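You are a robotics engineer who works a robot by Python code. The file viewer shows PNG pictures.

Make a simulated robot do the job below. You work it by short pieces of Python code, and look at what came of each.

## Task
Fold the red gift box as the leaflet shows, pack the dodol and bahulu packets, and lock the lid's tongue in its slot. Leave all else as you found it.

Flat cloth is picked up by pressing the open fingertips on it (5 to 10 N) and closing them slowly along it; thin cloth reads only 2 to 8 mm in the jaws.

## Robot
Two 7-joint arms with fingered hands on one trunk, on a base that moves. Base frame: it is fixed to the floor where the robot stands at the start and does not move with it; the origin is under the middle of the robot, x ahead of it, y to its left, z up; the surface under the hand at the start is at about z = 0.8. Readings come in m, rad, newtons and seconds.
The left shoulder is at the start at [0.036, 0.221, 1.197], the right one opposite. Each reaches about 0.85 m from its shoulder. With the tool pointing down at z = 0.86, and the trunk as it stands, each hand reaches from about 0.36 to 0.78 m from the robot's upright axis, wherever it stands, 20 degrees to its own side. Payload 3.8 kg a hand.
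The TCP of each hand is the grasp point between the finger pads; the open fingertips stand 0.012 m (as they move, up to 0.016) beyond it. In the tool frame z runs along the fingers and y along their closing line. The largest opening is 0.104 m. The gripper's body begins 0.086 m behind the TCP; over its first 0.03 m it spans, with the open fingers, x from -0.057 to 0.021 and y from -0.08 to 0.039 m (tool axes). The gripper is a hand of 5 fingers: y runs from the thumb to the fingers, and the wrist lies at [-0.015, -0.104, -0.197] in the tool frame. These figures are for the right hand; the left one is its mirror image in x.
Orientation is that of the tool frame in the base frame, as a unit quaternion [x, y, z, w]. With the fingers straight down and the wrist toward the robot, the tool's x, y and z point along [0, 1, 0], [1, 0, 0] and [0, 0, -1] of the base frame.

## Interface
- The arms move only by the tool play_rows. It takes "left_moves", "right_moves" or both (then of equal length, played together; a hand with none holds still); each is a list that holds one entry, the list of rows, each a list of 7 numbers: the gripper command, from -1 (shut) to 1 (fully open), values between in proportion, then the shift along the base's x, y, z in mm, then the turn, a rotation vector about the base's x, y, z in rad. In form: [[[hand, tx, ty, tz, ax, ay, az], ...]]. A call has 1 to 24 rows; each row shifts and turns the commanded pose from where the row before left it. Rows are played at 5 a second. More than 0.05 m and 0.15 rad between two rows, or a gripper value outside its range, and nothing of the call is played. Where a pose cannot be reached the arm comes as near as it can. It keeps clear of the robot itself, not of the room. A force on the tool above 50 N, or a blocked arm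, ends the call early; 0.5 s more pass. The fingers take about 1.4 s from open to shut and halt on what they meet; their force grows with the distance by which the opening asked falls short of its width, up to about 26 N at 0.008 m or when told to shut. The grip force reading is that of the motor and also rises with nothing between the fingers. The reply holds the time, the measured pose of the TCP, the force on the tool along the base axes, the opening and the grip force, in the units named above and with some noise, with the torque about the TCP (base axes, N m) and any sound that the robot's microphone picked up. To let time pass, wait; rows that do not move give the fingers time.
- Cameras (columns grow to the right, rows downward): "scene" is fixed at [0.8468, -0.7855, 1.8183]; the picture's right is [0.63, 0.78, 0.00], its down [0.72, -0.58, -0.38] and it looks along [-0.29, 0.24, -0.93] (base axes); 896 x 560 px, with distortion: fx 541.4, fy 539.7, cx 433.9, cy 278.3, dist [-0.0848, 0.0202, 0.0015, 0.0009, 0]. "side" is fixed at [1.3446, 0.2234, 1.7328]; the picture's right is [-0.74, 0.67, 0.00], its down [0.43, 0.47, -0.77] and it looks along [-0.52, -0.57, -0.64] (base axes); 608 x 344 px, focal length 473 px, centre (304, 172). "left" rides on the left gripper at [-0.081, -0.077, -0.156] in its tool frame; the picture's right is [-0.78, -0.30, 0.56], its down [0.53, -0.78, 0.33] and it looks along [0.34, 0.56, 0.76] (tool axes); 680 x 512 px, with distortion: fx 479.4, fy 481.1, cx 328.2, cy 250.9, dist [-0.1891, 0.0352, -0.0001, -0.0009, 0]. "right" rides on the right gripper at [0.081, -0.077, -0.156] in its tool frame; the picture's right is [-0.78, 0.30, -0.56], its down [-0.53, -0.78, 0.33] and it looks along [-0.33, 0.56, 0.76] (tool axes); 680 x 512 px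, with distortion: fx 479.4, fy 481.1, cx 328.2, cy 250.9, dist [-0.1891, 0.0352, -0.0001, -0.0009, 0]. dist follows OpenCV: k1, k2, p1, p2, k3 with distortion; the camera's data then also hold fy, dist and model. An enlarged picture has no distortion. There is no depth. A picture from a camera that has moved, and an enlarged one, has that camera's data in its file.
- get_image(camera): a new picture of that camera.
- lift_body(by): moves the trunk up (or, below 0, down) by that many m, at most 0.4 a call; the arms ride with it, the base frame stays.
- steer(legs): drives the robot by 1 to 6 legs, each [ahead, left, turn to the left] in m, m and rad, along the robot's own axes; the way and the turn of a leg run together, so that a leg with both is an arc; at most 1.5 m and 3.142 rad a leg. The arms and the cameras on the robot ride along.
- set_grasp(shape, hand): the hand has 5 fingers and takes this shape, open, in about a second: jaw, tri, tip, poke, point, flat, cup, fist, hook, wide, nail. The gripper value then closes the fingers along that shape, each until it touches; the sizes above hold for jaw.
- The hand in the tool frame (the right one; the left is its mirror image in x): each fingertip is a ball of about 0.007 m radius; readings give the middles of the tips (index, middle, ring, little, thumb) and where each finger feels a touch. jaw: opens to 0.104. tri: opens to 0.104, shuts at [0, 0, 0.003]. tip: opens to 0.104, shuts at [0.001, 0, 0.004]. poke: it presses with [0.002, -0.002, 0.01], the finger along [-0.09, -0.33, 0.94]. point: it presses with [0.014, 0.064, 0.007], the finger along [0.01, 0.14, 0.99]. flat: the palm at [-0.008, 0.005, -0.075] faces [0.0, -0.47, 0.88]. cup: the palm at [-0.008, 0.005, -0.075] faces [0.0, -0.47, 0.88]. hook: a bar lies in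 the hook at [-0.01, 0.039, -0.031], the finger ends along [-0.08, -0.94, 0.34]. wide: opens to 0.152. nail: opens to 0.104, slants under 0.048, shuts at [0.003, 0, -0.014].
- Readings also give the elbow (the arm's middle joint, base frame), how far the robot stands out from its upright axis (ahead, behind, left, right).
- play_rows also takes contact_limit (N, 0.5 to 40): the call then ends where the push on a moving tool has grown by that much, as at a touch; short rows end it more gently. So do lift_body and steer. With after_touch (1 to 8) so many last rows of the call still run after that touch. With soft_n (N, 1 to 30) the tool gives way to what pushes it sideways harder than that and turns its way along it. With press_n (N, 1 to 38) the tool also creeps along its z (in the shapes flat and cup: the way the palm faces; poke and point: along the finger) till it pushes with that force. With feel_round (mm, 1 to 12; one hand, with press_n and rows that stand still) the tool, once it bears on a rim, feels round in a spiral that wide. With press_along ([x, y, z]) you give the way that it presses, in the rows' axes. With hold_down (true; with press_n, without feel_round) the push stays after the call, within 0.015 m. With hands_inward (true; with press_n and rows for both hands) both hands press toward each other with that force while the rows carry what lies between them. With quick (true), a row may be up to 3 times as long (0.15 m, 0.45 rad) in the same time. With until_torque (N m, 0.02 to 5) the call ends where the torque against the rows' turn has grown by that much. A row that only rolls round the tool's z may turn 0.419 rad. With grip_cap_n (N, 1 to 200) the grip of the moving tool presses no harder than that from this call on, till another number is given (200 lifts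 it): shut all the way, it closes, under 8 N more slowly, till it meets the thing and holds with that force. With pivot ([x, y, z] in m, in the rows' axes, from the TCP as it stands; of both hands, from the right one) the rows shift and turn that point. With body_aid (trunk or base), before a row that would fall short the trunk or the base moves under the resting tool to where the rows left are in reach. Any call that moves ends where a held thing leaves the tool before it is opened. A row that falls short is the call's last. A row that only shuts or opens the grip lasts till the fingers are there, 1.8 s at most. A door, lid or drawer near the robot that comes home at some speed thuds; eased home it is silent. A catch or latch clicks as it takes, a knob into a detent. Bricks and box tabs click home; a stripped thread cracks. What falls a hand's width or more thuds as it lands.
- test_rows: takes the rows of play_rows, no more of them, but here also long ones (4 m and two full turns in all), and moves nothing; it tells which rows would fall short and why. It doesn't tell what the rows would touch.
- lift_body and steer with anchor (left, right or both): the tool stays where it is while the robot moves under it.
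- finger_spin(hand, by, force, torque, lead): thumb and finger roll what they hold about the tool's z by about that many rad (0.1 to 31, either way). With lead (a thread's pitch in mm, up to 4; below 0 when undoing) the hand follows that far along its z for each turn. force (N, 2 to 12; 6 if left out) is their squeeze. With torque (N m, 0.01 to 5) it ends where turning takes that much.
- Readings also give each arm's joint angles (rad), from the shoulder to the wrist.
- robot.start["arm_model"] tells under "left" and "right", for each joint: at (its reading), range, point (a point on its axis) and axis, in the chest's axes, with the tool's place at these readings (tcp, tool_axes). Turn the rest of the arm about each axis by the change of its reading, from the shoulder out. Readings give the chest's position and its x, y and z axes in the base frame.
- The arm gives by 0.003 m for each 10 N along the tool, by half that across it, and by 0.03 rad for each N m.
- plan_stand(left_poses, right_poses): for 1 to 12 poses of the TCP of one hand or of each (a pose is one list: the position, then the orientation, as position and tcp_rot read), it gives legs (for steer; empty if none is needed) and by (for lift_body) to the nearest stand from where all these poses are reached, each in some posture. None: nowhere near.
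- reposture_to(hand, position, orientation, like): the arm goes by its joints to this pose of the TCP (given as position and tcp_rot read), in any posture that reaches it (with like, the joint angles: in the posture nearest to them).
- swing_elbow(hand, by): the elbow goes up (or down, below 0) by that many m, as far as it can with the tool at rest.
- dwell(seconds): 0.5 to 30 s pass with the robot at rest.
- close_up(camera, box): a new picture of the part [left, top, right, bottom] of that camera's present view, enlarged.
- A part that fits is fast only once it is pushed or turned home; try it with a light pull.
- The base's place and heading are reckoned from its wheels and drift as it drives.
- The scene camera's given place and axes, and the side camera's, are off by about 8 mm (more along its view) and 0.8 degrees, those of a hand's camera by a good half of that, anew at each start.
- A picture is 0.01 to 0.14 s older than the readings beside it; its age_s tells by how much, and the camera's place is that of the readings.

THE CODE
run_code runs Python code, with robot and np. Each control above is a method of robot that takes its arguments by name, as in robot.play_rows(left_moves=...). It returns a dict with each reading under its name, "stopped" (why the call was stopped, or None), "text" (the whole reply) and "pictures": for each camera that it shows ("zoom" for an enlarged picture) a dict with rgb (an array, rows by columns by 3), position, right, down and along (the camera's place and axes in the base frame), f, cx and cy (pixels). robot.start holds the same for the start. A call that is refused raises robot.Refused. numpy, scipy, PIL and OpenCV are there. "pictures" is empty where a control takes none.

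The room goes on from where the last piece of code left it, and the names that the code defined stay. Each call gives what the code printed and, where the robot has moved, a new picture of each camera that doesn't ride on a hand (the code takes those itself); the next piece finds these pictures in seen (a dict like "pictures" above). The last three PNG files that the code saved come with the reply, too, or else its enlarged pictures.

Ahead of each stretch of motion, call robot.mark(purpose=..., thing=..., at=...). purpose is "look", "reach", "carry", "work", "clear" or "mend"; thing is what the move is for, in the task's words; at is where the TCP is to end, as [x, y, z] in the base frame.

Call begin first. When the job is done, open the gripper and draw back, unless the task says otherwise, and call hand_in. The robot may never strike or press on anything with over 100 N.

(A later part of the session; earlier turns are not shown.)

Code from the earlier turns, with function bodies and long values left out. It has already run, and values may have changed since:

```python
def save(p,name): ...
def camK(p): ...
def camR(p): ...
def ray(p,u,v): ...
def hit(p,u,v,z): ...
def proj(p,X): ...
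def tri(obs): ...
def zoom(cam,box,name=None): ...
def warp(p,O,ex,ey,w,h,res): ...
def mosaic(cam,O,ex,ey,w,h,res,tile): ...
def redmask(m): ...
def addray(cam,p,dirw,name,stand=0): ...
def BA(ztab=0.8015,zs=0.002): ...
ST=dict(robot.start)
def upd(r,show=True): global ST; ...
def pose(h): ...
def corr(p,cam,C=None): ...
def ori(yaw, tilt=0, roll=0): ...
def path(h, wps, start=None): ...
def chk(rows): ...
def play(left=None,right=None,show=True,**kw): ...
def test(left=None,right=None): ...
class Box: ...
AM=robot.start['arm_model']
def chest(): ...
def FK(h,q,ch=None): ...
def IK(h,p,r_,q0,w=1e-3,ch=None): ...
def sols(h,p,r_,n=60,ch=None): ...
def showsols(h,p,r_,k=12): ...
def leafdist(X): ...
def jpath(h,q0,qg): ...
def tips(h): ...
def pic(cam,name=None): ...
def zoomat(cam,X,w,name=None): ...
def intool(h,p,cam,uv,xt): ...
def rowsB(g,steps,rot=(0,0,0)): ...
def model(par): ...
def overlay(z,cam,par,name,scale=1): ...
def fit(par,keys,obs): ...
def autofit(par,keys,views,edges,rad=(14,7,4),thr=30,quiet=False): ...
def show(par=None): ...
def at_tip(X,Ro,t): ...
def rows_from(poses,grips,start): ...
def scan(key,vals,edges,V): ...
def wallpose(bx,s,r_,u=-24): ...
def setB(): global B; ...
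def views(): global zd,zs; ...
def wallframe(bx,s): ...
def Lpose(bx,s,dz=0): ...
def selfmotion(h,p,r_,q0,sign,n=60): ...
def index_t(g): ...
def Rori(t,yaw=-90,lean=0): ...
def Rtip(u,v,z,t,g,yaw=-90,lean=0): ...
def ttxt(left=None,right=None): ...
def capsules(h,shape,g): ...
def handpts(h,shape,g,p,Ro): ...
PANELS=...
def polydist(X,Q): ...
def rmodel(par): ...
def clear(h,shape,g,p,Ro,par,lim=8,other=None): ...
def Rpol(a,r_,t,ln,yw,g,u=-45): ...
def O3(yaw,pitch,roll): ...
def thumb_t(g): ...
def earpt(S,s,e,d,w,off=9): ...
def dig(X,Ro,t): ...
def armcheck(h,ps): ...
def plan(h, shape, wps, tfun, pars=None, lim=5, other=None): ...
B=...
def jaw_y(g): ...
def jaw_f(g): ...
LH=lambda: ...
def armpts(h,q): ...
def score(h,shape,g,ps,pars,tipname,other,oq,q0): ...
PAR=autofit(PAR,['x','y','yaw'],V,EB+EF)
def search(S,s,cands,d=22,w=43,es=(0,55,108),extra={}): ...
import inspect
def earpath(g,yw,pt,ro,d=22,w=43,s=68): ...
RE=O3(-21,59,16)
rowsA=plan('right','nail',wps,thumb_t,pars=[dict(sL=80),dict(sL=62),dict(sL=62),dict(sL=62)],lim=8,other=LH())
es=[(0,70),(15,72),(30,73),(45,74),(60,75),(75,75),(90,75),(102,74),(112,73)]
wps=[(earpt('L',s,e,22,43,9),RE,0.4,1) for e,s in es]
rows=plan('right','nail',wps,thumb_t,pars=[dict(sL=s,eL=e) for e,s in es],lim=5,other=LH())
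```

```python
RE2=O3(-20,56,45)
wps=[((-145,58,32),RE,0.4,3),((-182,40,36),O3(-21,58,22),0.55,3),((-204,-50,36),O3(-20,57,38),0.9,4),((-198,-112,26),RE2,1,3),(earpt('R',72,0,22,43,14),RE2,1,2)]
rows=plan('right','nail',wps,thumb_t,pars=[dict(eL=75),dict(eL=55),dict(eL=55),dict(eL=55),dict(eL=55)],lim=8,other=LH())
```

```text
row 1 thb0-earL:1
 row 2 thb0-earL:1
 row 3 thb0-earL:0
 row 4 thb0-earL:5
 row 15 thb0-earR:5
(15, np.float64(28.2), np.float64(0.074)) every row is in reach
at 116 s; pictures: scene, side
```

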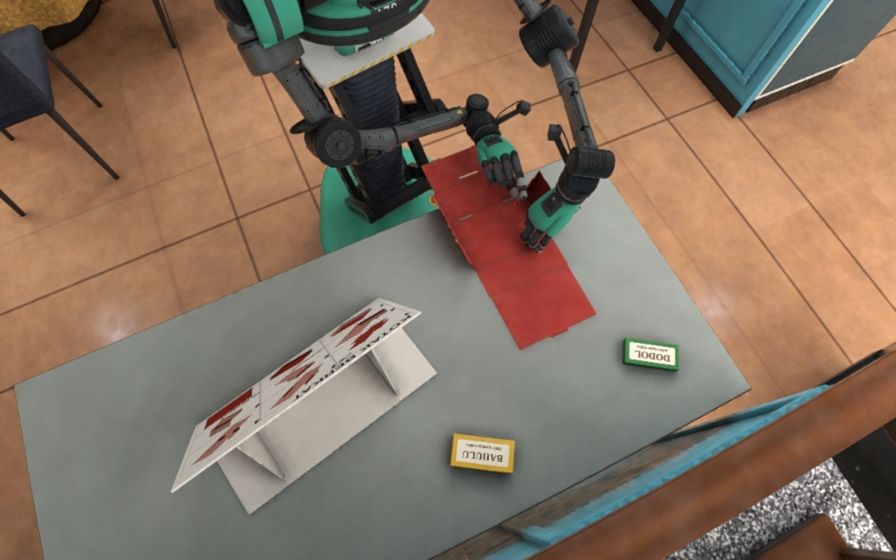

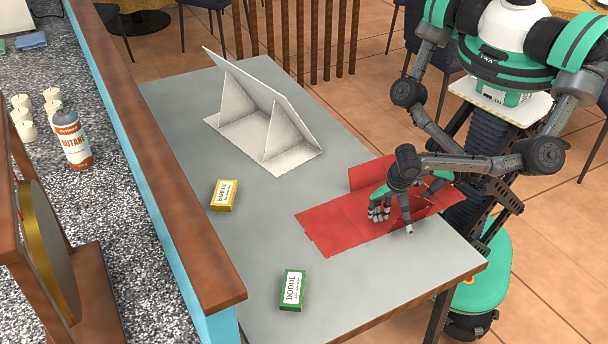

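```python
robot.mark(purpose='reach',thing='right ear of the gift box',at=list(at_tip(B(*wps[-1][0]),RE2,thumb_t(1))))
r=play(right=rows)
print(np.round([B.inv(t) for t in tips('right')],0))
PAR.update(eL=57)
es=[(0,72),(15,73),(30,74),(45,75),(60,76),(75,76),(90,76),(102,75),(112,74)]
wps=[(earpt('R',s,e,22,43,9),RE2,1,1) for e,s in es]
rows=plan('right','nail',wps,thumb_t,pars=[dict(sR=s,eR=e) for e,s in es],lim=5,other=LH())
X=B.inv(tips('right')[4])
if r['stopped'] is None and np.linalg.norm(X-earpt('R',72,0,22,43,14))<5 and 'every row' in ttxt(right=rows):
    robot.mark(purpose='work',thing='right ear of the gift box',at=list(at_tip(B(*wps[-1][0]),RE2,thumb_t(1))))
    r=play(right=rows)
    print(np.round([B.inv(t) for t in tips('right')],0))
V=views(); show(dict(PAR,sR=74,eR=114)); pr=pic('right','c.png')
```

```text
t 119.4 stopped None
  left [0.5792, -0.2598, 0.836] F [0.4, 2.9, 13.6] T [-0.59, 0.03, 0.02] gap 0.0943 gf 0.1 q [0.96, 0.272, -0.761, 1.168, 0.935, -1.634, -1.171] elb [0.3231, -0.0725, 1.0268]
  right [0.4109, -0.4434, 0.8656] F [0.0, 0.2, 0.2] T [0.03, 0.02, -0.01] gap 0.095 gf 0.0 q [0.585, 0.857, -1.691, 2.012, -1.384, -1.454, 2.428] elb [0.1262, -0.7588, 1.0078]
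  > left_still pressing with: 14
  > left_touch: [-, [0.008, 0.0569, 0.0116], -, -, -]
  > right joints allow a turn about the tool's z of: [2.618, -2.094]
[[-108. -135.  111.]
 [-176. -154.   75.]
 [-180. -171.   70.]
 [-181. -183.   68.]
 [-169. -112.   14.]]
 row 1 thb0-earR:0
 row 2 thb0-earR:0
 row 3 thb0-earR:0
 row 4 thb0-earR:0
 row 5 thb0-earR:0
 row 6 thb0-earR:0
 row 7 thb0-earR:0
 row 8 thb0-earR:0
 row 9 thb0-earR:0
(9, np.float64(11.9), np.float64(0.006)) every row is in reach
t 121.9 stopped None
  left [0.5793, -0.2598, 0.8358] F [0.1, 2.1, 14.2] T [-0.56, 0.06, -0.03] gap 0.094 gf 0.2 q [0.962, 0.274, -0.761, 1.169, 0.935, -1.635, -1.169] elb [0.3222, -0.0679, 1.0265]
  right [0.4763, -0.3999, 0.8862] F [-0.5, -0.6, -0.5] T [0.03, 0.0, 0.01] gap 0.0908 gf 0.1 q [0.672, 0.695, -1.597, 1.923, -1.234, -1.361, 2.335] elb [0.1617, -0.7271, 0.992]
  > left_still pressing with: 14
  > left_touch: [-, [0.0079, 0.0573, 0.0113], -, -, -]
  > right_touch: [-, -, -, -, [-0.0038, -0.0547, 0.0058]]
  > right joints allow a turn about the tool's z of: [2.443, -2.618]
[[ -54.  -77.  132.]
 [-123.  -96.   96.]
 [-127. -113.   91.]
 [-128. -125.   89.]
 [-116.  -54.   37.]]
at 124 s; pictures: scene, side, a.png, b.png, c.png
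```

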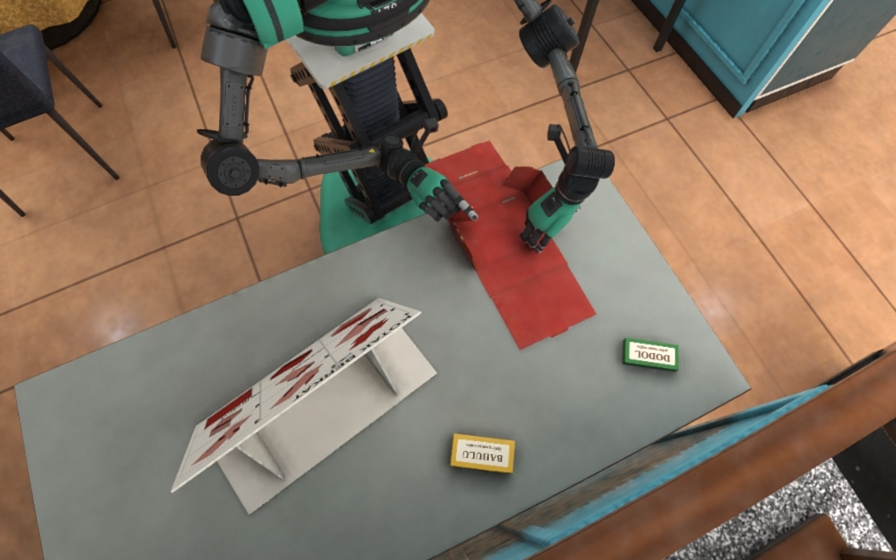

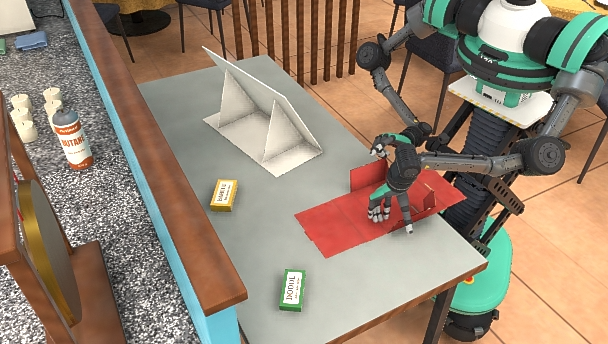

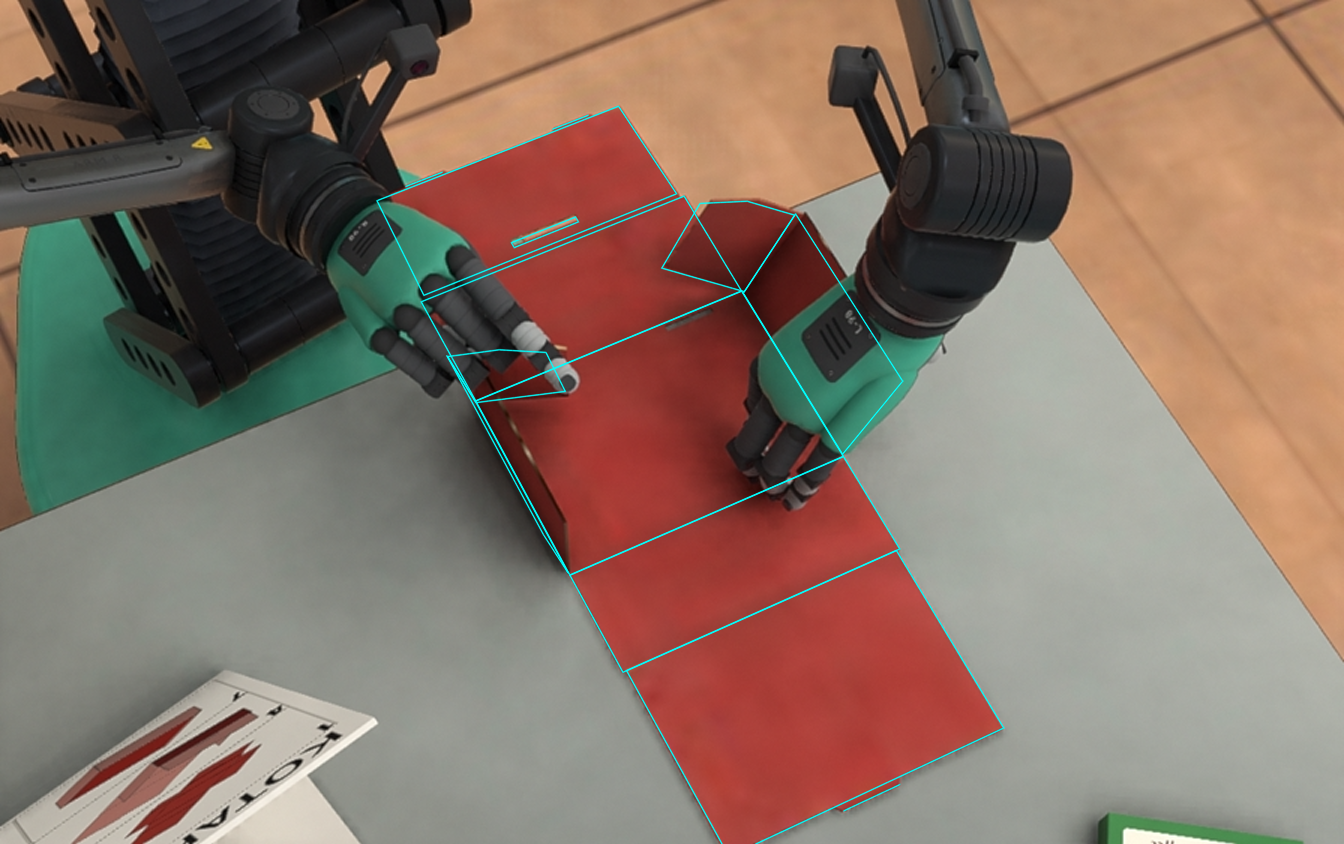

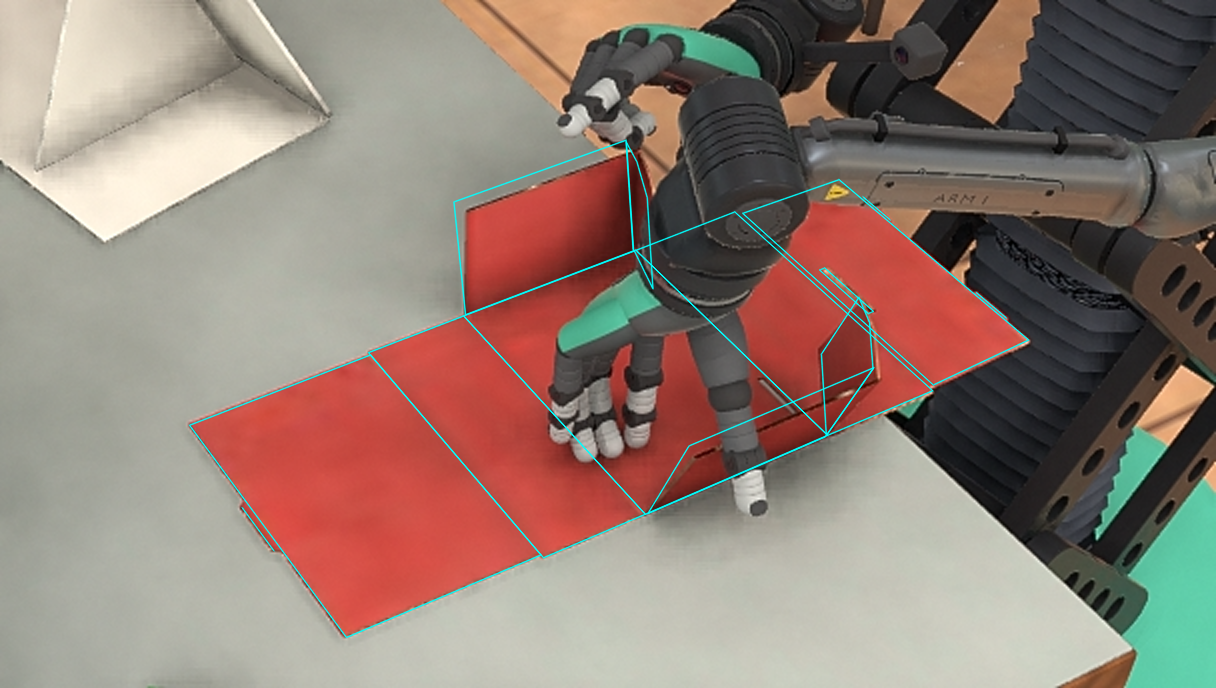

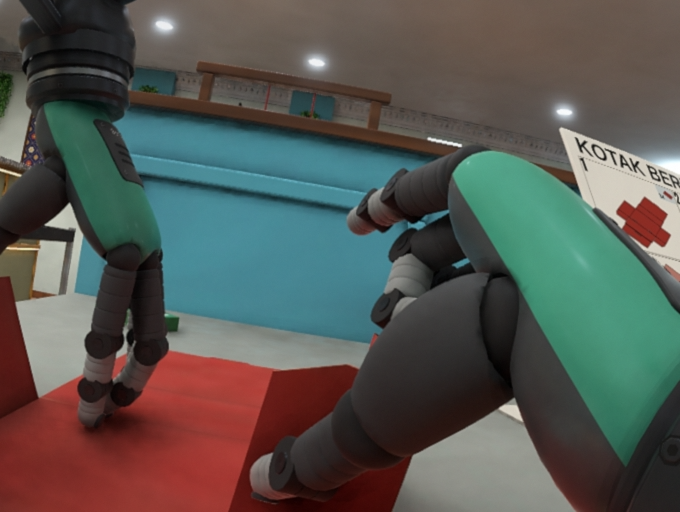

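```python
PAR.update(sL=67,eL=55,sR=83,eR=110)
print('left tips',np.round([B.inv(t) for t in tips('left')],1))
pl,Rl=pose('left');print(B.inv(pl),(Rl*O3(-90,-25,0).inv()).as_rotvec(degrees=True))
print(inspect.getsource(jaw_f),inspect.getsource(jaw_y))
PANELS['tabL']=['tabiL','taboL','innerL'];PANELS['tabR']=['tabiR','taboR','innerR']
def midL(g): return np.array([0.011,np.interp(g,[-1,1],[0.007,0.059]),0.004])
F0=tips('left')[1]
for roll in (0,5,10,-5,-10):
  for pt,g in ((-38,0.35),):
    Ro=O3(-90,pt,roll);p_=F0-Ro.apply(midL(g))
    print('roll',roll,'cam',B.inv(p_+Ro.apply([-0.081,-0.077,-0.156])).round(0),'wrist',B.inv(p_+Ro.apply([0.015,-0.104,-0.197])).round(0),armcheck('left',[(p_,Ro)]))
    for i in (0,40,70,90,110,130):
        print('   i',i,clear('left','jaw',g,p_,Ro,dict(PAR,sL=90,eL=90,sR=90,eR=90,f=90,i=i),15))
```

```text
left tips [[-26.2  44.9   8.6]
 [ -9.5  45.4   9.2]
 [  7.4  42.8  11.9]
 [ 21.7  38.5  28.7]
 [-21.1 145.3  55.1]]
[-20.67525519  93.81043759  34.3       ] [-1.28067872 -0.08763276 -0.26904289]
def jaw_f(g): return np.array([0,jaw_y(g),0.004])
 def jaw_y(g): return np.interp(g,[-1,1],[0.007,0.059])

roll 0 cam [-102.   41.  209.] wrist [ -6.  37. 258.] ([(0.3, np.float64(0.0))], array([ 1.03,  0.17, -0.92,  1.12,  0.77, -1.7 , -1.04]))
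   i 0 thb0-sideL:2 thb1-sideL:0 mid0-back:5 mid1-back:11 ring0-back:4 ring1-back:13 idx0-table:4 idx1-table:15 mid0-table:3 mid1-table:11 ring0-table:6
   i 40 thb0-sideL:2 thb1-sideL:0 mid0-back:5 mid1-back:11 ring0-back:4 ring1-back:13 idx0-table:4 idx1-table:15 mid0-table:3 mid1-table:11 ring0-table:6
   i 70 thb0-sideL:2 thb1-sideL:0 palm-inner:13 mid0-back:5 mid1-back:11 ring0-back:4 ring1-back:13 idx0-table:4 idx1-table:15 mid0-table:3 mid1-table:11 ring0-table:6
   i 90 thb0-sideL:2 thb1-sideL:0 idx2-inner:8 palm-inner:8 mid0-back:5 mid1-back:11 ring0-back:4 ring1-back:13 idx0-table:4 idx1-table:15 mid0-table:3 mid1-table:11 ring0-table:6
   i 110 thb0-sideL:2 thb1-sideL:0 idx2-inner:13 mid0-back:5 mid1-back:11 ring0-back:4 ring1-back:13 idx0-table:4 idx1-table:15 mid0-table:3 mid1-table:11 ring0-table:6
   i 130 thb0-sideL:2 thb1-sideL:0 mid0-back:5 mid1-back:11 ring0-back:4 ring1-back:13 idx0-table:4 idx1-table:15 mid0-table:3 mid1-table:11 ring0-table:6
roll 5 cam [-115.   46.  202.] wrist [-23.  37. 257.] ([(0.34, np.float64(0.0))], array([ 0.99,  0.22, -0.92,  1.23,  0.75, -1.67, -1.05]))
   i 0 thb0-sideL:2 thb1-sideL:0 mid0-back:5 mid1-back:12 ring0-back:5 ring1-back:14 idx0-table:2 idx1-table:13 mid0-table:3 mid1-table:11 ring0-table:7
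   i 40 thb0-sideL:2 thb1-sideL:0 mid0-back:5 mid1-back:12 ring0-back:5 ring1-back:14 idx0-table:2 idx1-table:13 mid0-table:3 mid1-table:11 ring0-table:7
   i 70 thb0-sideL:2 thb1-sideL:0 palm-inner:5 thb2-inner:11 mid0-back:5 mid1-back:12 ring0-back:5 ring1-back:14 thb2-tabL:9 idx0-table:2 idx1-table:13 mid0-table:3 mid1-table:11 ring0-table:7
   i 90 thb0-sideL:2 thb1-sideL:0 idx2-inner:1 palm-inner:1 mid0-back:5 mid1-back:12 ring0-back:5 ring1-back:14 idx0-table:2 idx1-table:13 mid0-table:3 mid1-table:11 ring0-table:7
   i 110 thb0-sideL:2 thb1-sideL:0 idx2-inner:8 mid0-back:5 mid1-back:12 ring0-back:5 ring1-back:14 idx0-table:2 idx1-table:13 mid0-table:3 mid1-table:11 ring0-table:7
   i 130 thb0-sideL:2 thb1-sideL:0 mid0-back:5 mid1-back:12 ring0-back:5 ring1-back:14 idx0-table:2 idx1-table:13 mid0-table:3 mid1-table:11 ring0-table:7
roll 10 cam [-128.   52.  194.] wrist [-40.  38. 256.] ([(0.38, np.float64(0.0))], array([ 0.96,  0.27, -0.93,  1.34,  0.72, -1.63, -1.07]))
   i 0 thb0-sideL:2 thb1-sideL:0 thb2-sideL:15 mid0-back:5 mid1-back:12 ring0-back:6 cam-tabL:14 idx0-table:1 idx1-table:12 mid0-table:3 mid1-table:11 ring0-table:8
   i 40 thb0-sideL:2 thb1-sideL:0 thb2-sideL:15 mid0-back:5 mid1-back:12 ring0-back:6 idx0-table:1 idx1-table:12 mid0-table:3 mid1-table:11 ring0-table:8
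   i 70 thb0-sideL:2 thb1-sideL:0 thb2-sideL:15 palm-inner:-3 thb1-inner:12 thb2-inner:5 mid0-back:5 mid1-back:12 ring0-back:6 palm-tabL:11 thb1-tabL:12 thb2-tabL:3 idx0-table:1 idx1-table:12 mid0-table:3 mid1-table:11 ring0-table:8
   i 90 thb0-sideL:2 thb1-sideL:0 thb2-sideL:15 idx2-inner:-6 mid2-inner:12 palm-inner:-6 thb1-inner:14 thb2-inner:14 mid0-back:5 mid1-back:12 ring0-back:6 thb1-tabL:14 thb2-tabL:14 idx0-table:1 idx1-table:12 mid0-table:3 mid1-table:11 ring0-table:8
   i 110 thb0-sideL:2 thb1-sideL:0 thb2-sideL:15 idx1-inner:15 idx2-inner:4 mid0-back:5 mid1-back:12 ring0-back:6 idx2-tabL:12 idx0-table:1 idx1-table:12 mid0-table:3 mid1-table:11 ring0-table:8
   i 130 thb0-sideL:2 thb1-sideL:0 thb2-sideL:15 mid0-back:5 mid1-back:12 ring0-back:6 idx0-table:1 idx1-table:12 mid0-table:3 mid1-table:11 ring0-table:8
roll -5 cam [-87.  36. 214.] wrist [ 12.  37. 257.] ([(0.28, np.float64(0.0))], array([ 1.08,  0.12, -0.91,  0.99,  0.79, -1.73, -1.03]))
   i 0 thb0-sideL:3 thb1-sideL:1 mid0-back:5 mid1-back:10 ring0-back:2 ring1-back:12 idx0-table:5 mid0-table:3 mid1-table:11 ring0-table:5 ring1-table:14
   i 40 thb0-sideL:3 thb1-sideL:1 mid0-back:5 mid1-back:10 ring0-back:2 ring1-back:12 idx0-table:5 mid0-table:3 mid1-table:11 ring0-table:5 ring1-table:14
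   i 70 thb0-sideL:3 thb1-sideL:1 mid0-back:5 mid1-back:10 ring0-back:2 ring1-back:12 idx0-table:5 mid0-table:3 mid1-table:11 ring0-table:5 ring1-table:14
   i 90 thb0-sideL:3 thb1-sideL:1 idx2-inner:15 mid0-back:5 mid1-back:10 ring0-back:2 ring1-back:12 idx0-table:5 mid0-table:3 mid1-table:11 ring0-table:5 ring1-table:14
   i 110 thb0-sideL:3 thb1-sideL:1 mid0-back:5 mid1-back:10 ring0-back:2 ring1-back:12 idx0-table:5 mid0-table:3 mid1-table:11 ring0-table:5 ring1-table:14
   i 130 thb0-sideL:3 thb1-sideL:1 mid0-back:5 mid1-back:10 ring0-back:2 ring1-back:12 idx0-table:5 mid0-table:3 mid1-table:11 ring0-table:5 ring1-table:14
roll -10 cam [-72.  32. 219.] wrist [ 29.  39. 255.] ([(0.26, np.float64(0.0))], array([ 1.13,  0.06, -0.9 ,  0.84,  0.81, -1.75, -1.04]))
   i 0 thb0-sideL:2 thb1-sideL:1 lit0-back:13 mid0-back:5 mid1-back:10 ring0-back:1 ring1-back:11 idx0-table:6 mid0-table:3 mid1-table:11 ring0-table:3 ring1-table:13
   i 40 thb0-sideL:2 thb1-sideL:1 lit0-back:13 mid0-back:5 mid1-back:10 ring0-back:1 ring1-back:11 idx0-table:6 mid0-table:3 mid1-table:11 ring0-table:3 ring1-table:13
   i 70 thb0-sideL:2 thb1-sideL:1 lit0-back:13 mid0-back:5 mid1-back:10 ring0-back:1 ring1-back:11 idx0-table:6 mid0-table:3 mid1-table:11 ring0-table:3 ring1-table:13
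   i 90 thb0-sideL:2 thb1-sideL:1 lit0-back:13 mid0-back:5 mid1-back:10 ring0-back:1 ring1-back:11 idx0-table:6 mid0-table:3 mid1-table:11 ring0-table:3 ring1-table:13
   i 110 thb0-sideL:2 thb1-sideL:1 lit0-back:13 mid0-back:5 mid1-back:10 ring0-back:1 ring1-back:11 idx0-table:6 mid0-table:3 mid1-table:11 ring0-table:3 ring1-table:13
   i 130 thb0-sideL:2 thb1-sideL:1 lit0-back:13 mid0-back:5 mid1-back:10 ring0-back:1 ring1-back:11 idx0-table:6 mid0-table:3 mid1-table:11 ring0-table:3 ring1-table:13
at 124 s; pictures: none, as the robot has not moved
```

```python
from scipy.optimize import least_squares
from scipy.sparse import lil_matrix
def chainpt(f,i,r,v,off=9.3):
    f=np.radians(f);i=np.radians(i);D=lambda a:np.array([-np.cos(a),0,np.sin(a)]);Nn=lambda a:np.array([np.sin(a),0,np.cos(a)])
    return np.array([-126.3,v,0])+76.7*D(f)+3.5*D(f+i/2)+r*D(f+i)-off*Nn(f+i)
def fastpts(h,shape,g):
    X=[];rs=[];ns=[]
    for n,a,b,r_ in capsules(h,shape,g):
        m={'thb0':5,'thb1':6,'thb2':6,'idx0':4}.get(n,5)
        X.append(a+np.linspace(0,1,m)[:,None]*(b-a));rs+=[r_]*m;ns+=[n]*m
    return np.vstack(X)/1000,np.array(rs),np.array(ns)
_g={}
def fp(shape,g,h='right'):
    k=(h,shape,round(float(g),5))
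    if k not in _g: _g[k]=fastpts(h,shape,g)
    return _g[k]
RL2=O3(-90,-38,-2);pL2=F0-RL2.apply(midL(0.35))
def otherpts(o,q):
    Y,r2,_=handpts(*o);A,ra=armpts(o[0],q);return np.vstack([Y[::2],A]),np.concatenate([r2[::2],ra])
OT1=otherpts(LH(),ST['left_joint angles']);OT2=otherpts(('left','jaw',0.35,pL2,RL2),IK('left',pL2,RL2,ST['left_joint angles'])[0])
KF=[dict(f=0,i=0,sR=72,eR=55,sL=67,eL=55),dict(f=15,i=0,sR=72,eR=55,sL=67,eL=55),dict(f=30,i=4,sR=70,eR=58,sL=67,eL=55),dict(f=45,i=8,sR=66,eR=68,sL=62,eL=66),dict(f=60,i=13,sR=64,eR=76,sL=60,eL=75),dict(f=73,i=18,sR=66,eR=82,sL=60,eL=82),
    dict(f=82,i=22,sR=76,eR=87,sL=60,eL=87,ic=1),dict(f=86,i=25,sR=90,eR=90,sL=60,eL=89,ic=1)]
KF+=[dict(f=90,i=i,sR=90,eR=90,sL=90,eL=90,ic=int(i<=115),o2=1) for i in (45,70,95,115,130,145,160,172,180)]
for k in KF:
    N=rmodel(dict(PAR,**k));k['polys']={n:np.array([N[a] for a in v]) for n,v in PANELS.items() if n not in('lid','tabL')}
def kpose(k,x):
    yw,pt,ro,g,v,r_=x;g=g/50;Ro=O3(yw,pt,ro);return at_tip(B(*chainpt(k['f'],k['i'],r_,v)),Ro,thumb_t(g)),Ro,g
def kres(k,x,verbose=False):
    p_,Ro,g=kpose(k,x);X,rs,ns=fp('nail',g);X=p_+Ro.apply(X);out=[]
    Xb=np.array(B.inv(X[0]))
    marg=np.where(ns=='thb0',0.0,np.where(ns=='thb1',2.0,6.0))
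    for n,pl_ in k['polys'].items():
        d=polydist(X,pl_)*1000-rs-0.75;m=np.full(len(X),6.0)
        if n in('inner','front'): m=marg
        if n=='sideR' and k.get('ic'): m=np.where(ns=='idx0',-0.5,np.where(ns=='idx1',0.0,5.0))
        out.append(np.linalg.norm(np.maximum(m-d,0))*2)
    e=(0.4933+(X[:,1]+0.0393)*0.248-0.003-X[:,0])*0.97
    out.append(np.linalg.norm(np.maximum(7-(np.hypot(np.maximum(e,0),np.maximum(X[:,2]-0.8,0))*1000-rs),0))*2)
    Y,r2=OT2 if k.get('o2') else OT1
    out.append(np.linalg.norm(np.maximum(22-((np.linalg.norm(X[:,None]-Y[None],axis=2)*1000-r2[None]).min(1)-rs),0)))
    a=np.radians(k['sR']);rel=Xb-np.array([0,-91.5,0]);dd=-rel[1]*np.cos(a)+rel[2]*np.sin(a);nn=-rel[1]*np.sin(a)-rel[2]*np.cos(a)
    if k.get('ic'): out+=[(nn-9.0)*2,max(0,dd-62)+max(0,40-dd),max(0,Xb[0]+15)+max(0,-85-Xb[0])]
    elif k['i']<40: out+=[max(0,14-nn),0,0]
    else: out+=[0,0,0]
    vt=-62 if k['i']<120 else np.interp(k['i'],[115,172],[-55,-20])
    out+=[(x[4]-vt)*0.25,(x[5]-np.interp(k['i'],[0,25,115,180],[20,24,36,42]))*0.6,max(0,-40-x[0]),(x[3]-50)*0.05]
    if verbose: print(k['f'],k['i'],np.round(x),'idx',Xb.round(0),'pen',np.round(out[:-4],1))
    return np.array(out)
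def allres(z):
    z=z.reshape(-1,6);o=[kres(k,x) for k,x in zip(KF,z)]
    o+=[(z[j+1]-z[j])*np.array([.2,.2,.2,.15,.3,.3]) for j in range(len(z)-1)];return np.concatenate(o)
z0=np.array([[-30,np.interp(j,[0,7,11,16],[25,-22,-12,-8]),np.interp(j,[0,7,11,16],[80,70,55,25]),49,np.interp(j,[11,16],[-62,-25]),25] for j in range(len(KF))],float)
nk=len(kres(KF[0],z0[0]));S=lil_matrix((len(allres(z0.ravel())),z0.size))
for j in range(len(KF)): S[j*nk:(j+1)*nk,j*6:(j+1)*6]=1
for j in range(len(KF)-1):
    for c in range(6): S[len(KF)*nk+j*6+c,j*6+c]=1;S[len(KF)*nk+j*6+c,(j+1)*6+c]=1
import time;t0=time.time()
sol=least_squares(allres,z0.ravel(),jac_sparsity=S,diff_step=None,max_nfev=60,bounds=(np.tile([-60,-60,-10,0,-80,10],len(KF)),np.tile([40,60,100,50,10,60],len(KF))),x_scale=10)
Z=sol.x.reshape(-1,6);print(time.time()-t0,sol.cost,list(KF[0]['polys']))
for k,x in zip(KF,Z): kres(k,x,True)
print(armcheck('right',[kpose(k,x)[:2] for k,x in zip(KF,Z)]))
```

```text
52.63030385971069 315.120966886093 ['sideL', 'sideR', 'earL', 'earR', 'front', 'inner', 'back', 'tabR']
0 0 [-31.  18.  93.  34. -65.  22.] idx [-145. -113.   21.] pen [0.  0.  0.  0.  0.  0.6 0.  0.  0.1 0.  0.1 0.  0. ]
15 0 [-32.  11.  87.  40. -64.  21.] idx [-136. -119.   38.] pen [0. 0. 0. 0. 0. 0. 0. 0. 0. 0. 0. 0. 0.]
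30 4 [-34.   4.  83.  47. -64.  21.] idx [-123. -126.   52.] pen [0. 0. 0. 0. 0. 0. 0. 0. 0. 0. 0. 0. 0.]
45 8 [-37.  -4.  79.  49. -64.  21.] idx [-110. -133.   59.] pen [0. 0. 0. 0. 0. 0. 0. 0. 0. 0. 0. 0. 0.]
60 13 [-39. -14.  75.  49. -65.  22.] idx [ -93. -136.   59.] pen [0.  0.1 0.  0.  0.  0.  0.  0.  0.  0.  0.  0.  0. ]
73 18 [-39. -20.  71.  49. -65.  23.] idx [ -72. -133.   59.] pen [0.  0.2 0.  0.  0.  0.  0.  0.  0.  0.  0.  0.  0. ]
82 22 [-31. -24.  68.  46. -63.  23.] idx [ -51. -115.   58.] pen [ 0.   0.   0.   0.   0.   0.   0.   0.   0.   0.  -0.   0.1  0. ]
86 25 [-24. -24.  65.  42. -61.  24.] idx [ -40. -101.   62.] pen [0.  0.  0.  0.  0.  0.  0.  0.  0.  0.  0.1 0.  0. ]
90 45 [-25. -24.  62.  40. -60.  27.] idx [ -23. -101.   62.] pen [0. 0. 0. 0. 0. 0. 0. 0. 0. 0. 0. 0. 0.]
90 70 [-27. -25.  59.  38. -58.  30.] idx [ -15. -101.   53.] pen [0. 0. 0. 0. 0. 0. 0. 0. 0. 0. 0. 0. 0.]
90 95 [-31. -27.  56.  33. -56.  32.] idx [ -15. -101.   40.] pen [0.  0.  0.  0.  0.  0.  0.  0.  0.  0.  0.1 0.  0.4]
90 115 [-32. -20.  52.  30. -53.  32.] idx [ -13. -101.   39.] pen [0.  0.7 0.  0.  0.  0.  0.  0.  0.  0.  0.7 0.8 1.6]
90 130 [-33. -16.  45.  45. -48.  36.] idx [   2. -106.   30.] pen [0. 0. 0. 0. 0. 0. 0. 0. 0. 0. 0. 0. 0.]
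90 145 [-37. -11.  36.  47. -47.  36.] idx [  -4. -114.   30.] pen [0.  0.4 0.  0.  0.  0.  0.  0.  0.  0.  0.  0.  0. ]
90 160 [-39. -13.  27.  49. -46.  35.] idx [ -14. -118.   20.] pen [0.  0.8 0.  0.  0.  0.3 0.  0.  0.  0.  0.  0.  0. ]
90 172 [-40. -16.  16.  50. -48.  32.] idx [ -23. -121.   13.] pen [0.  1.9 0.  2.6 0.  0.4 0.  0.  0.5 0.  0.  0.  0. ]
90 180 [ -1.   0.  23.  50. -26.  19.] idx [  4. -27.  57.] pen [0.  1.7 0.  2.9 1.3 8.1 0.  0.  0.  2.6 0.  0.  0. ]
([(0.0, np.float64(0.18)), (0.0, np.float64(0.24)), (0.0, np.float64(0.136)), (0.04, np.float64(0.0)), (0.25, np.float64(0.0)), (0.22, np.float64(0.0)), (0.26, np.float64(0.0)), (0.31, np.float64(0.0)), (0.36, np.float64(0.0)), (0.41, np.float64(0.0)), (0.44, np.float64(0.0)), (0.45, np.float64(0.0)), (0.49, np.float64(0.0)), (0.5, np.float64(0.0)), (0.45, np.float64(0.0)), (0.29, np.float64(0.0)), (0.58, np.float64(0.0))], array([ 0.72,  0.55, -1.03,  1.93,  0.3 , -1.23,  1.44]))
at 124 s; pictures: none, as the robot has not moved
```

```python
print(np.array(AM['right']['range']).round(2).T)
out=[]
for yw in (-40,-30,-20,-10):
  for pt in (25,40,55):
    for ro in (55,65,75,85):
      for g in (30,50):
        x=np.array([yw,pt,ro,g,-66,20.]);p_,Ro,gg=kpose(KF[0],x);pen=np.linalg.norm(kres(KF[0],x)[:-4])
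        if pen<4:
            o,q=armcheck('right',[(p_,Ro)]);out.append((yw,pt,ro,g,round(pen,1),o[0][0],float(o[0][1]),list(q)))
for o in sorted(out,key=lambda a:-a[5]+10*a[6])[:16]: print(o[:7],np.array(o[7]))
```

```text
[[-1.15 -0.4  -2.57  0.03 -2.86 -2.01 -3.  ]
 [ 2.97  2.57  2.57  2.51  2.86  2.01  3.  ]]
at 124 s; pictures: none, as the robot has not moved
```

```python
out=[]
for yw in (-40,-30,-20,-10):
  for pt in (15,25,40,55):
    for ro in (55,65,75,85):
      for g in (20,35,50):
        x=np.array([yw,pt,ro,g,-70,20.]);p_,Ro,gg=kpose(KF[0],x);pn=kres(KF[0],x)[:-4]
        o,q=armcheck('right',[(p_,Ro)]);out.append((yw,pt,ro,g,round(np.linalg.norm(pn),1),o[0][0],float(o[0][1]),list(q),pn.round(0)))
for o in sorted(out,key=lambda a:a[4]-40*min(a[5],0.2)+400*a[6])[:16]: print(o[:7],np.array(o[7]),o[8])
```

```text
(-40, 40, 75, 35, np.float64(21.7), 0.09, 0.0) [ 0.43  0.65 -1.71  1.77 -1.53 -1.61  2.91] [ 0.  0.  0.  0.  0. 21.  0.  0.  0.  0.  5.  0.  0.]
(-40, 55, 85, 35, np.float64(22.6), 0.07, 0.0) [ 0.49  0.64 -1.77  1.62 -1.77 -1.63  2.94] [ 0.  0.  0.  0.  0.  2.  0.  0.  0.  0. 22.  0.  0.]
(-40, 55, 75, 35, np.float64(28.5), 0.26, 0.0) [ 0.45  0.62 -1.75  1.7  -1.67 -1.65  2.74] [ 0.  0.  0.  0.  0. 18.  0.  0.  0.  0. 22.  0.  0.]
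(-40, 40, 75, 20, np.float64(24.4), 0.09, 0.0) [ 0.42  0.62 -1.71  1.74 -1.53 -1.61  2.91] [ 0.  0.  0.  0.  0. 22.  0.  6.  0.  0.  9.  0.  0.]
(-40, 55, 85, 50, np.float64(23.7), 0.07, 0.0) [ 0.49  0.67 -1.77  1.66 -1.78 -1.62  2.93] [ 0.  0.  0.  0.  0. 12.  0.  0.  0.  0. 21.  0.  0.]
(-30, 40, 75, 20, np.float64(19.8), 0.0, 0.003) [ 0.49  0.7  -1.75  1.77 -1.57 -1.47  3.  ] [ 0.  0.  0.  0.  0.  8.  0.  0.  0.  0. 18.  0.  0.]
(-40, 55, 85, 20, np.float64(24.3), 0.06, 0.0) [ 0.48  0.61 -1.77  1.58 -1.77 -1.63  2.94] [ 0.  0.  0.  0.  0.  2.  0.  0.  0.  0. 24.  0.  0.]
(-40, 40, 75, 50, np.float64(26.3), 0.1, 0.0) [ 0.43  0.68 -1.71  1.8  -1.53 -1.6   2.9 ] [ 0.  0.  0.  0.  0. 26.  0.  0.  0.  0.  0.  0.  0.]
(-30, 15, 55, 50, np.float64(30.4), 0.26, 0.0) [ 0.44  0.82 -1.57  2.12 -0.96 -1.34  2.74] [ 0.  0.  0.  0.  0. 30.  0.  0.  0.  0.  0.  0.  0.]
(-30, 40, 75, 35, np.float64(21.2), 0.0, 0.003) [ 0.5   0.73 -1.75  1.8  -1.57 -1.46  3.  ] [ 0.  0.  0.  0.  0. 14.  0.  0.  0.  0. 16.  0.  0.]
(-40, 15, 55, 50, np.float64(30.8), 0.28, 0.0) [ 0.37  0.72 -1.54  2.09 -0.97 -1.53  2.72] [ 0.  0.  0.  0.  0. 31.  0.  0.  0.  0.  0.  0.  0.]
(-40, 55, 75, 20, np.float64(30.9), 0.25, 0.0) [ 0.45  0.6  -1.75  1.66 -1.67 -1.65  2.75] [ 0.  0.  0.  0.  0. 18.  0.  7.  0.  0. 24.  0.  0.]
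(-30, 40, 65, 35, np.float64(32.0), 0.21, 0.0) [ 0.47  0.72 -1.72  1.88 -1.45 -1.48  2.79] [ 0.  0.  0.  0.  0. 28.  0.  0.  0.  0. 15.  0.  0.]
(-40, 55, 75, 50, np.float64(32.1), 0.27, 0.0) [ 0.46  0.65 -1.75  1.74 -1.67 -1.65  2.73] [ 0.  0.  0.  0.  0. 25.  0.  0.  0.  0. 21.  0.  0.]
(-30, 40, 65, 20, np.float64(32.2), 0.2, 0.0) [ 0.46  0.69 -1.72  1.85 -1.45 -1.49  2.8 ] [ 0.  0.  0.  0.  0. 27.  0.  0.  0.  0. 18.  0.  0.]
(-30, 25, 55, 50, np.float64(32.8), 0.32, 0.0) [ 0.45  0.77 -1.62  2.07 -1.11 -1.43  2.68] [ 0.  0.  0.  0.  0. 33.  0.  0.  0.  0.  0.  0.  0.]
at 124 s; pictures: none, as the robot has not moved
```

```python
def kpose(k,x):
    yw,pt,ro,g,v,r_,off=x;g=g/50;Ro=O3(yw,pt,ro);return at_tip(B(*chainpt(k['f'],k['i'],r_,v,off)),Ro,thumb_t(g)),Ro,g
def kres(k,x,verbose=False):
    p_,Ro,g=kpose(k,x);X,rs,ns=fp('nail',g);X=p_+Ro.apply(X);out=[]
    Xb=np.array(B.inv(X[0]));th=np.char.startswith(ns,'thb')
    marg=np.where((ns=='thb0')|(ns=='thb1'),0.0,np.where(ns=='thb2',3.0,6.0))
    for n,pl_ in k['polys'].items():
        d=polydist(X,pl_)*1000-rs-0.75;m=np.full(len(X),6.0)
        if n=='inner': m=marg;con=d[th].min()
        if n=='front': m=marg+2
        if k['i']>150 and n in('earR','front'): m=np.full(len(X),-5.)
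        if n=='sideR' and k.get('ic'): m=np.where(ns=='idx0',-0.5,np.where(ns=='idx1',0.0,5.0))
        out.append(np.linalg.norm(np.maximum(m-d,0))*2)
    e=(0.4933+(X[:,1]+0.0393)*0.248-0.003-X[:,0])*0.97
    out.append(np.linalg.norm(np.maximum(9-(np.hypot(np.maximum(e,0),np.maximum(X[:,2]-0.8,0))*1000-rs),0))*2)
    Y,r2=OT2 if k.get('o2') else OT1
    out.append(np.linalg.norm(np.maximum(20-((np.linalg.norm(X[:,None]-Y[None],axis=2)*1000-r2[None]).min(1)-rs),0)))
    a=np.radians(k['sR']);rel=Xb-np.array([0,-91.5,0]);dd=-rel[1]*np.cos(a)+rel[2]*np.sin(a);nn=-rel[1]*np.sin(a)-rel[2]*np.cos(a)
    if k.get('ic'): out+=[(nn-9.0)*2,max(0,dd-62)+max(0,40-dd),max(0,Xb[0]+15)+max(0,-85-Xb[0])]
    elif 40<k['f']<80: out+=[max(0,14-nn),0,0]
    else: out+=[0,0,0]
    out+=[con*3,max(0,x[2]-(57+0.35*(x[1]-15)+0.22*k['f']))]
    vt=-66 if k['i']<120 else np.interp(k['i'],[115,172],[-55,-22])
    out+=[(x[4]-vt)*0.3,(x[5]-np.interp(k['i'],[0,25,115,180],[20,24,36,42]))*0.6,max(0,-38-x[0]),(x[3]-50)*0.05,(x[6]-9.3)*0.1]
    if verbose: print(k['f'],k['i'],np.round(x),'idx',Xb.round(0),'pen',np.round(out[:-5],1))
    return np.array(out)
def solve(KF,z0,nfev=40):
    def allres(z):
        z=z.reshape(-1,7);o=[kres(k,x) for k,x in zip(KF,z)]
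        o+=[(z[j+1]-z[j])*np.array([.2,.2,.2,.15,.3,.3,.1]) for j in range(len(z)-1)];return np.concatenate(o)
    nk=len(kres(KF[0],z0[0]));S=lil_matrix((len(allres(z0.ravel())),z0.size))
    for j in range(len(KF)): S[j*nk:(j+1)*nk,j*7:(j+1)*7]=1
    for j in range(len(KF)-1):
        for c in range(7): S[len(KF)*nk+j*7+c,j*7+c]=1;S[len(KF)*nk+j*7+c,(j+1)*7+c]=1
    sol=least_squares(allres,z0.ravel(),jac_sparsity=S,max_nfev=nfev,bounds=(np.tile([-60,-60,-10,0,-80,10,9],len(KF)),np.tile([40,60,100,50,10,60,35],len(KF))),x_scale=10)
    Z=sol.x.reshape(-1,7);print(sol.cost)
    for k,x in zip(KF,Z): kres(k,x,True)
    print(armcheck('right',[kpose(k,x)[:2] for k,x in zip(KF,Z)]));return Z
z0=np.c_[Z,np.full(len(Z),9.5)]
z0[0]=[-28,32,62,35,-68,20,21];z0[1]=[-30,22,62,40,-67,20,19];z0[2]=[-32,12,62,45,-66,21,15];z0[3,2]=60;z0[4,2]=61;z0[5,2]=62;z0[6,2]=62
z0[12]=[-18,0,40,49,-45,37,10];z0[13]=[-8,-2,30,49,-36,39,10];z0[14]=[-5,-5,25,49,-28,40,10];z0[15]=[-3,-8,22,49,-24,41,10];z0[16]=[-3,-10,22,49,-24,42,11]
z0[:,3]=np.minimum(z0[:,3],49.5)
Z2=solve(KF,z0)
```

```text
75.19713812395187
0 0 [-28.  23.  60.  37. -68.  20.  25.] idx [-142. -112.   15.] pen [ 0.   0.   0.   0.   0.   0.1  0.   0.   0.1  0.   0.   0.   0.  -0.1
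  0.3]
15 0 [-31.  15.  60.  40. -67.  20.  21.] idx [-138. -119.   32.] pen [ 0.  0.  0.  0.  0.  0.  0.  0.  0.  0.  0.  0.  0. -0.  0.]
30 4 [-33.   6.  59.  45. -67.  21.  15.] idx [-127. -128.   51.] pen [ 0.  0.  0.  0.  0.  0.  0.  0.  0.  0.  0.  0.  0. -0.  0.]
45 8 [-36.  -3.  58.  49. -67.  21.  10.] idx [-109. -134.   61.] pen [0. 0. 0. 0. 0. 0. 0. 0. 0. 0. 0. 0. 0. 0. 0.]
60 13 [-38. -12.  56.  50. -67.  22.   9.] idx [ -90. -138.   64.] pen [0.  0.1 0.  0.  0.  0.  0.  0.  0.  0.  0.  0.  0.  0.8 0. ]
73 18 [-37. -19.  54.  50. -67.  23.   9.] idx [ -69. -134.   61.] pen [0.  0.1 0.  0.  0.  0.  0.  0.  0.  0.  0.  0.  0.  0.8 0. ]
82 22 [-28. -23.  52.  49. -66.  24.   9.] idx [ -45. -115.   58.] pen [0.  0.  0.  0.  0.  0.  0.  0.  0.  0.  0.  0.  0.  0.9 0. ]
86 25 [-21. -27.  49.  47. -65.  24.   9.] idx [ -35. -101.   53.] pen [0.  0.  0.  0.  0.  0.  0.  0.  0.  0.  0.1 0.  0.  1.  0. ]
90 45 [-22. -29.  47.  46. -65.  27.   9.] idx [ -20. -101.   49.] pen [0. 0. 0. 0. 0. 0. 0. 0. 0. 0. 0. 0. 0. 1. 0.]
90 70 [-24. -31.  44.  43. -63.  29.   9.] idx [ -14. -101.   40.] pen [0.  0.  0.  0.  0.  0.  0.  0.  0.  0.  0.1 0.2 0.6 0.9 0. ]
90 95 [-27. -27.  41.  30. -62.  32.   9.] idx [ -15. -101.   40.] pen [0.  0.  0.  0.  0.  0.  0.  0.  0.  0.  0.1 0.1 0.5 1.  0. ]
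90 115 [-29. -16.  37.  22. -61.  34.   9.] idx [ -14. -101.   47.] pen [0.  0.6 0.  0.  0.  0.  0.  0.  0.  0.  0.3 0.  0.7 0.8 0. ]
90 130 [-18.   8.  29.  24. -49.  36.  10.] idx [ -3. -75.  74.] pen [0.  0.7 0.  0.  0.  0.  0.  0.  0.  0.  0.  0.  0.  0.2 0. ]
90 145 [-10.  13.  24.  38. -39.  38.  10.] idx [  8. -56.  74.] pen [0.  0.1 0.  0.  0.  0.  0.  0.  0.  0.  0.  0.  0.  0.  0. ]
90 160 [ -5.  15.  21.  46. -31.  39.  12.] idx [ 11. -39.  73.] pen [0.  0.1 0.  0.  0.  0.  0.  0.  0.  0.  0.  0.  0.  0.  0. ]
90 172 [ -3.  12.  19.  49. -25.  41.  14.] idx [ 11. -31.  63.] pen [ 0.  0.  0.  0.  0.  0.  0.  0.  0.  0.  0.  0.  0. -0.  0.]
90 180 [ -4.  13.  17.  47. -23.  41.  18.] idx [  7. -31.  60.] pen [ 0.   0.1  0.   0.   0.   0.   0.   0.   0.   0.1  0.   0.   0.  -0.
  0. ]
([(0.14, np.float64(0.0)), (0.17, np.float64(0.0)), (0.2, np.float64(0.0)), (0.16, np.float64(0.0)), (0.14, np.float64(0.0)), (0.17, np.float64(0.0)), (0.27, np.float64(0.0)), (0.37, np.float64(0.0)), (0.45, np.float64(0.0)), (0.52, np.float64(0.0)), (0.52, np.float64(0.0)), (0.48, np.float64(0.0)), (0.48, np.float64(0.0)), (0.52, np.float64(0.0)), (0.54, np.float64(0.0)), (0.57, np.float64(0.0)), (0.58, np.float64(0.0))], array([ 1.12,  0.57, -1.58,  1.93,  0.12, -1.3 ,  1.88]))
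at 124 s; pictures: none, as the robot has not moved
```

```python
def kwp(j,n,Zs=None,dz=0):
    x=(Z2 if Zs is None else Zs)[j];k=KF[j];return (chainpt(k['f'],k['i'],x[5],x[4],x[6])+[0,0,dz],O3(*x[:3]),x[3]/50,n)
def kpar(j): return {a:b for a,b in KF[j].items() if a in('f','i','sL','sR','eL','eR')}
A0=kwp(0,3,dz=-4)
wps=[((-152,-57,36),RE2,1,3),((-200,-85,32),O3(-24,45,51),0.9,3),((-229,-110,12),O3(-27,30,57),0.8,3),((-230,-104,-19),A0[1],A0[2],2),A0]
rows=plan('right','nail',wps,thumb_t,pars=[dict(sR=76,eR=68)]+[dict(sR=72,eR=55)]*4,lim=8,other=LH())
ps=[kwp(j,1) for j in range(1,8)]
print(ttxt(right=rows+path('right',[(at_tip(B(*X),Ro,thumb_t(g)),Ro,g,n) for X,Ro,g,n in ps],start=dig(A0[0],A0[1],thumb_t(A0[2])))))
```

```text
row 1 ring1-sideR:8 thb0-earR:-1
 row 2 thb0-earR:-0
 row 3 thb0-earR:1
 row 13 idx0-table:6
 row 14 thb1-inner:3 thb2-inner:3 idx0-table:5
(14, np.float64(21.0), np.float64(0.092)) right hand would fall short: row 14 (row 14: the arm would meet the robot's body; short by 0.013 m and 0.0 rad; the last pose is in reach with the trunk moved by -0.05 m;
right hand would fall short: row 14 (row 14: the arm would meet the robot's body; short by 0.013 m and 0.0 rad; another posture of the arm reaches the last pose; with bod
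at 126 s; pictures: scene, side
```

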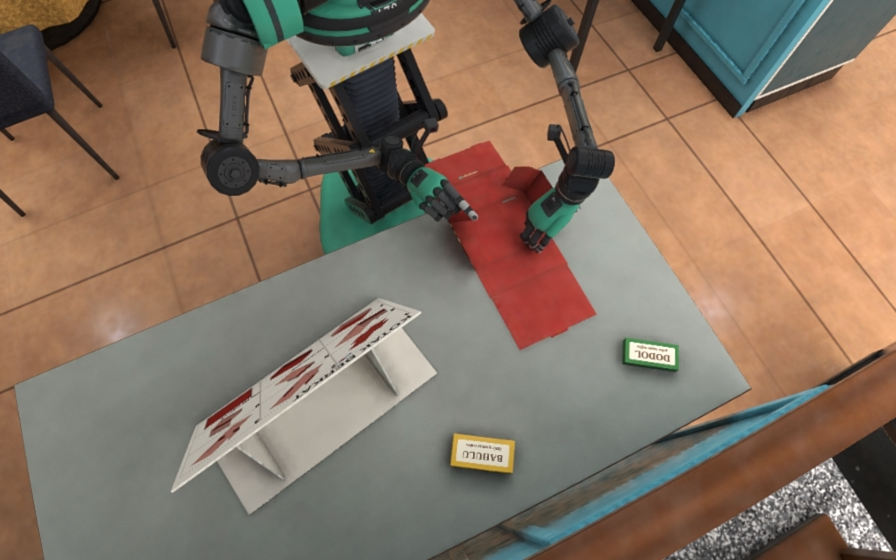

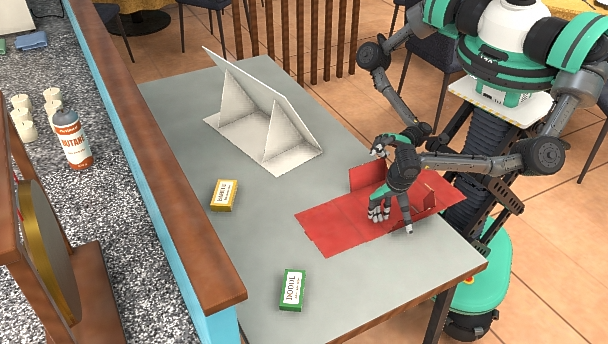

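```python
def trial(x0,x1,verbose=False):
    Zt=Z2.copy();Zt[0]=x0;Zt[1]=x1
    A0=kwp(0,2,Zt,dz=-3)
    wps=[((-152,-57,36),RE2,1,2),((-200,-85,32),O3(-21,45,51),0.9,2),((-226,-110,12),O3(x0[0],x0[1]+5,57),0.8,2),((-227,-104,-17),A0[1],A0[2],2),A0]+[kwp(j,2 if j<3 else 1,Zt) for j in range(1,8)]
    rows=path('right',[(at_tip(B(*X),Ro,thumb_t(g)),Ro,g,n) for X,Ro,g,n in wps])
    kres(KF[0],np.array(x0,float),True);kres(KF[1],np.array(x1,float),True);print('   ',ttxt(right=rows))
trial([-20,25,60,28,-71,17,22],[-27,16,60,38,-69,19,20])
trial([-24,22,60,33,-72,17,22],[-28,15,60,40,-69,19,20])
trial([-15,27,58,25,-70,17,22],[-25,16,60,36,-69,19,20])
```

```text
0 0 [-20.  25.  60.  28. -71.  17.  22.] idx [-142.  -99.   17.] pen [0.  0.  0.  0.  0.  0.  0.  0.  6.3 0.  0.  0.  0.  2.9 0. ]
15 0 [-27.  16.  60.  38. -69.  19.  20.] idx [-137. -114.   35.] pen [0.  0.  0.  0.  0.  0.  0.  0.  0.  0.  0.  0.  0.  1.2 0. ]
    every row is in reach
0 0 [-24.  22.  60.  33. -72.  17.  22.] idx [-138. -109.   15.] pen [0.  0.  0.  0.  0.  0.  0.  0.  3.3 0.  0.  0.  0.  0.7 0.5]
15 0 [-28.  15.  60.  40. -69.  19.  20.] idx [-135. -117.   34.] pen [0.  0.  0.  0.  0.  0.  0.  0.  0.  0.  0.  0.  0.  0.5 0. ]
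    every row is in reach
0 0 [-15.  27.  58.  25. -70.  17.  22.] idx [-144.  -90.   19.] pen [0.  0.  0.  5.1 0.  0.  0.  0.  9.  0.  0.  0.  0.  2.9 0. ]
15 0 [-25.  16.  60.  36. -69.  19.  20.] idx [-137. -110.   34.] pen [0.  0.1 0.  0.2 0.  0.  0.  0.  0.  0.  0.  0.  0.  2.1 0. ]
    every row is in reach
at 128 s; pictures: scene, side
```

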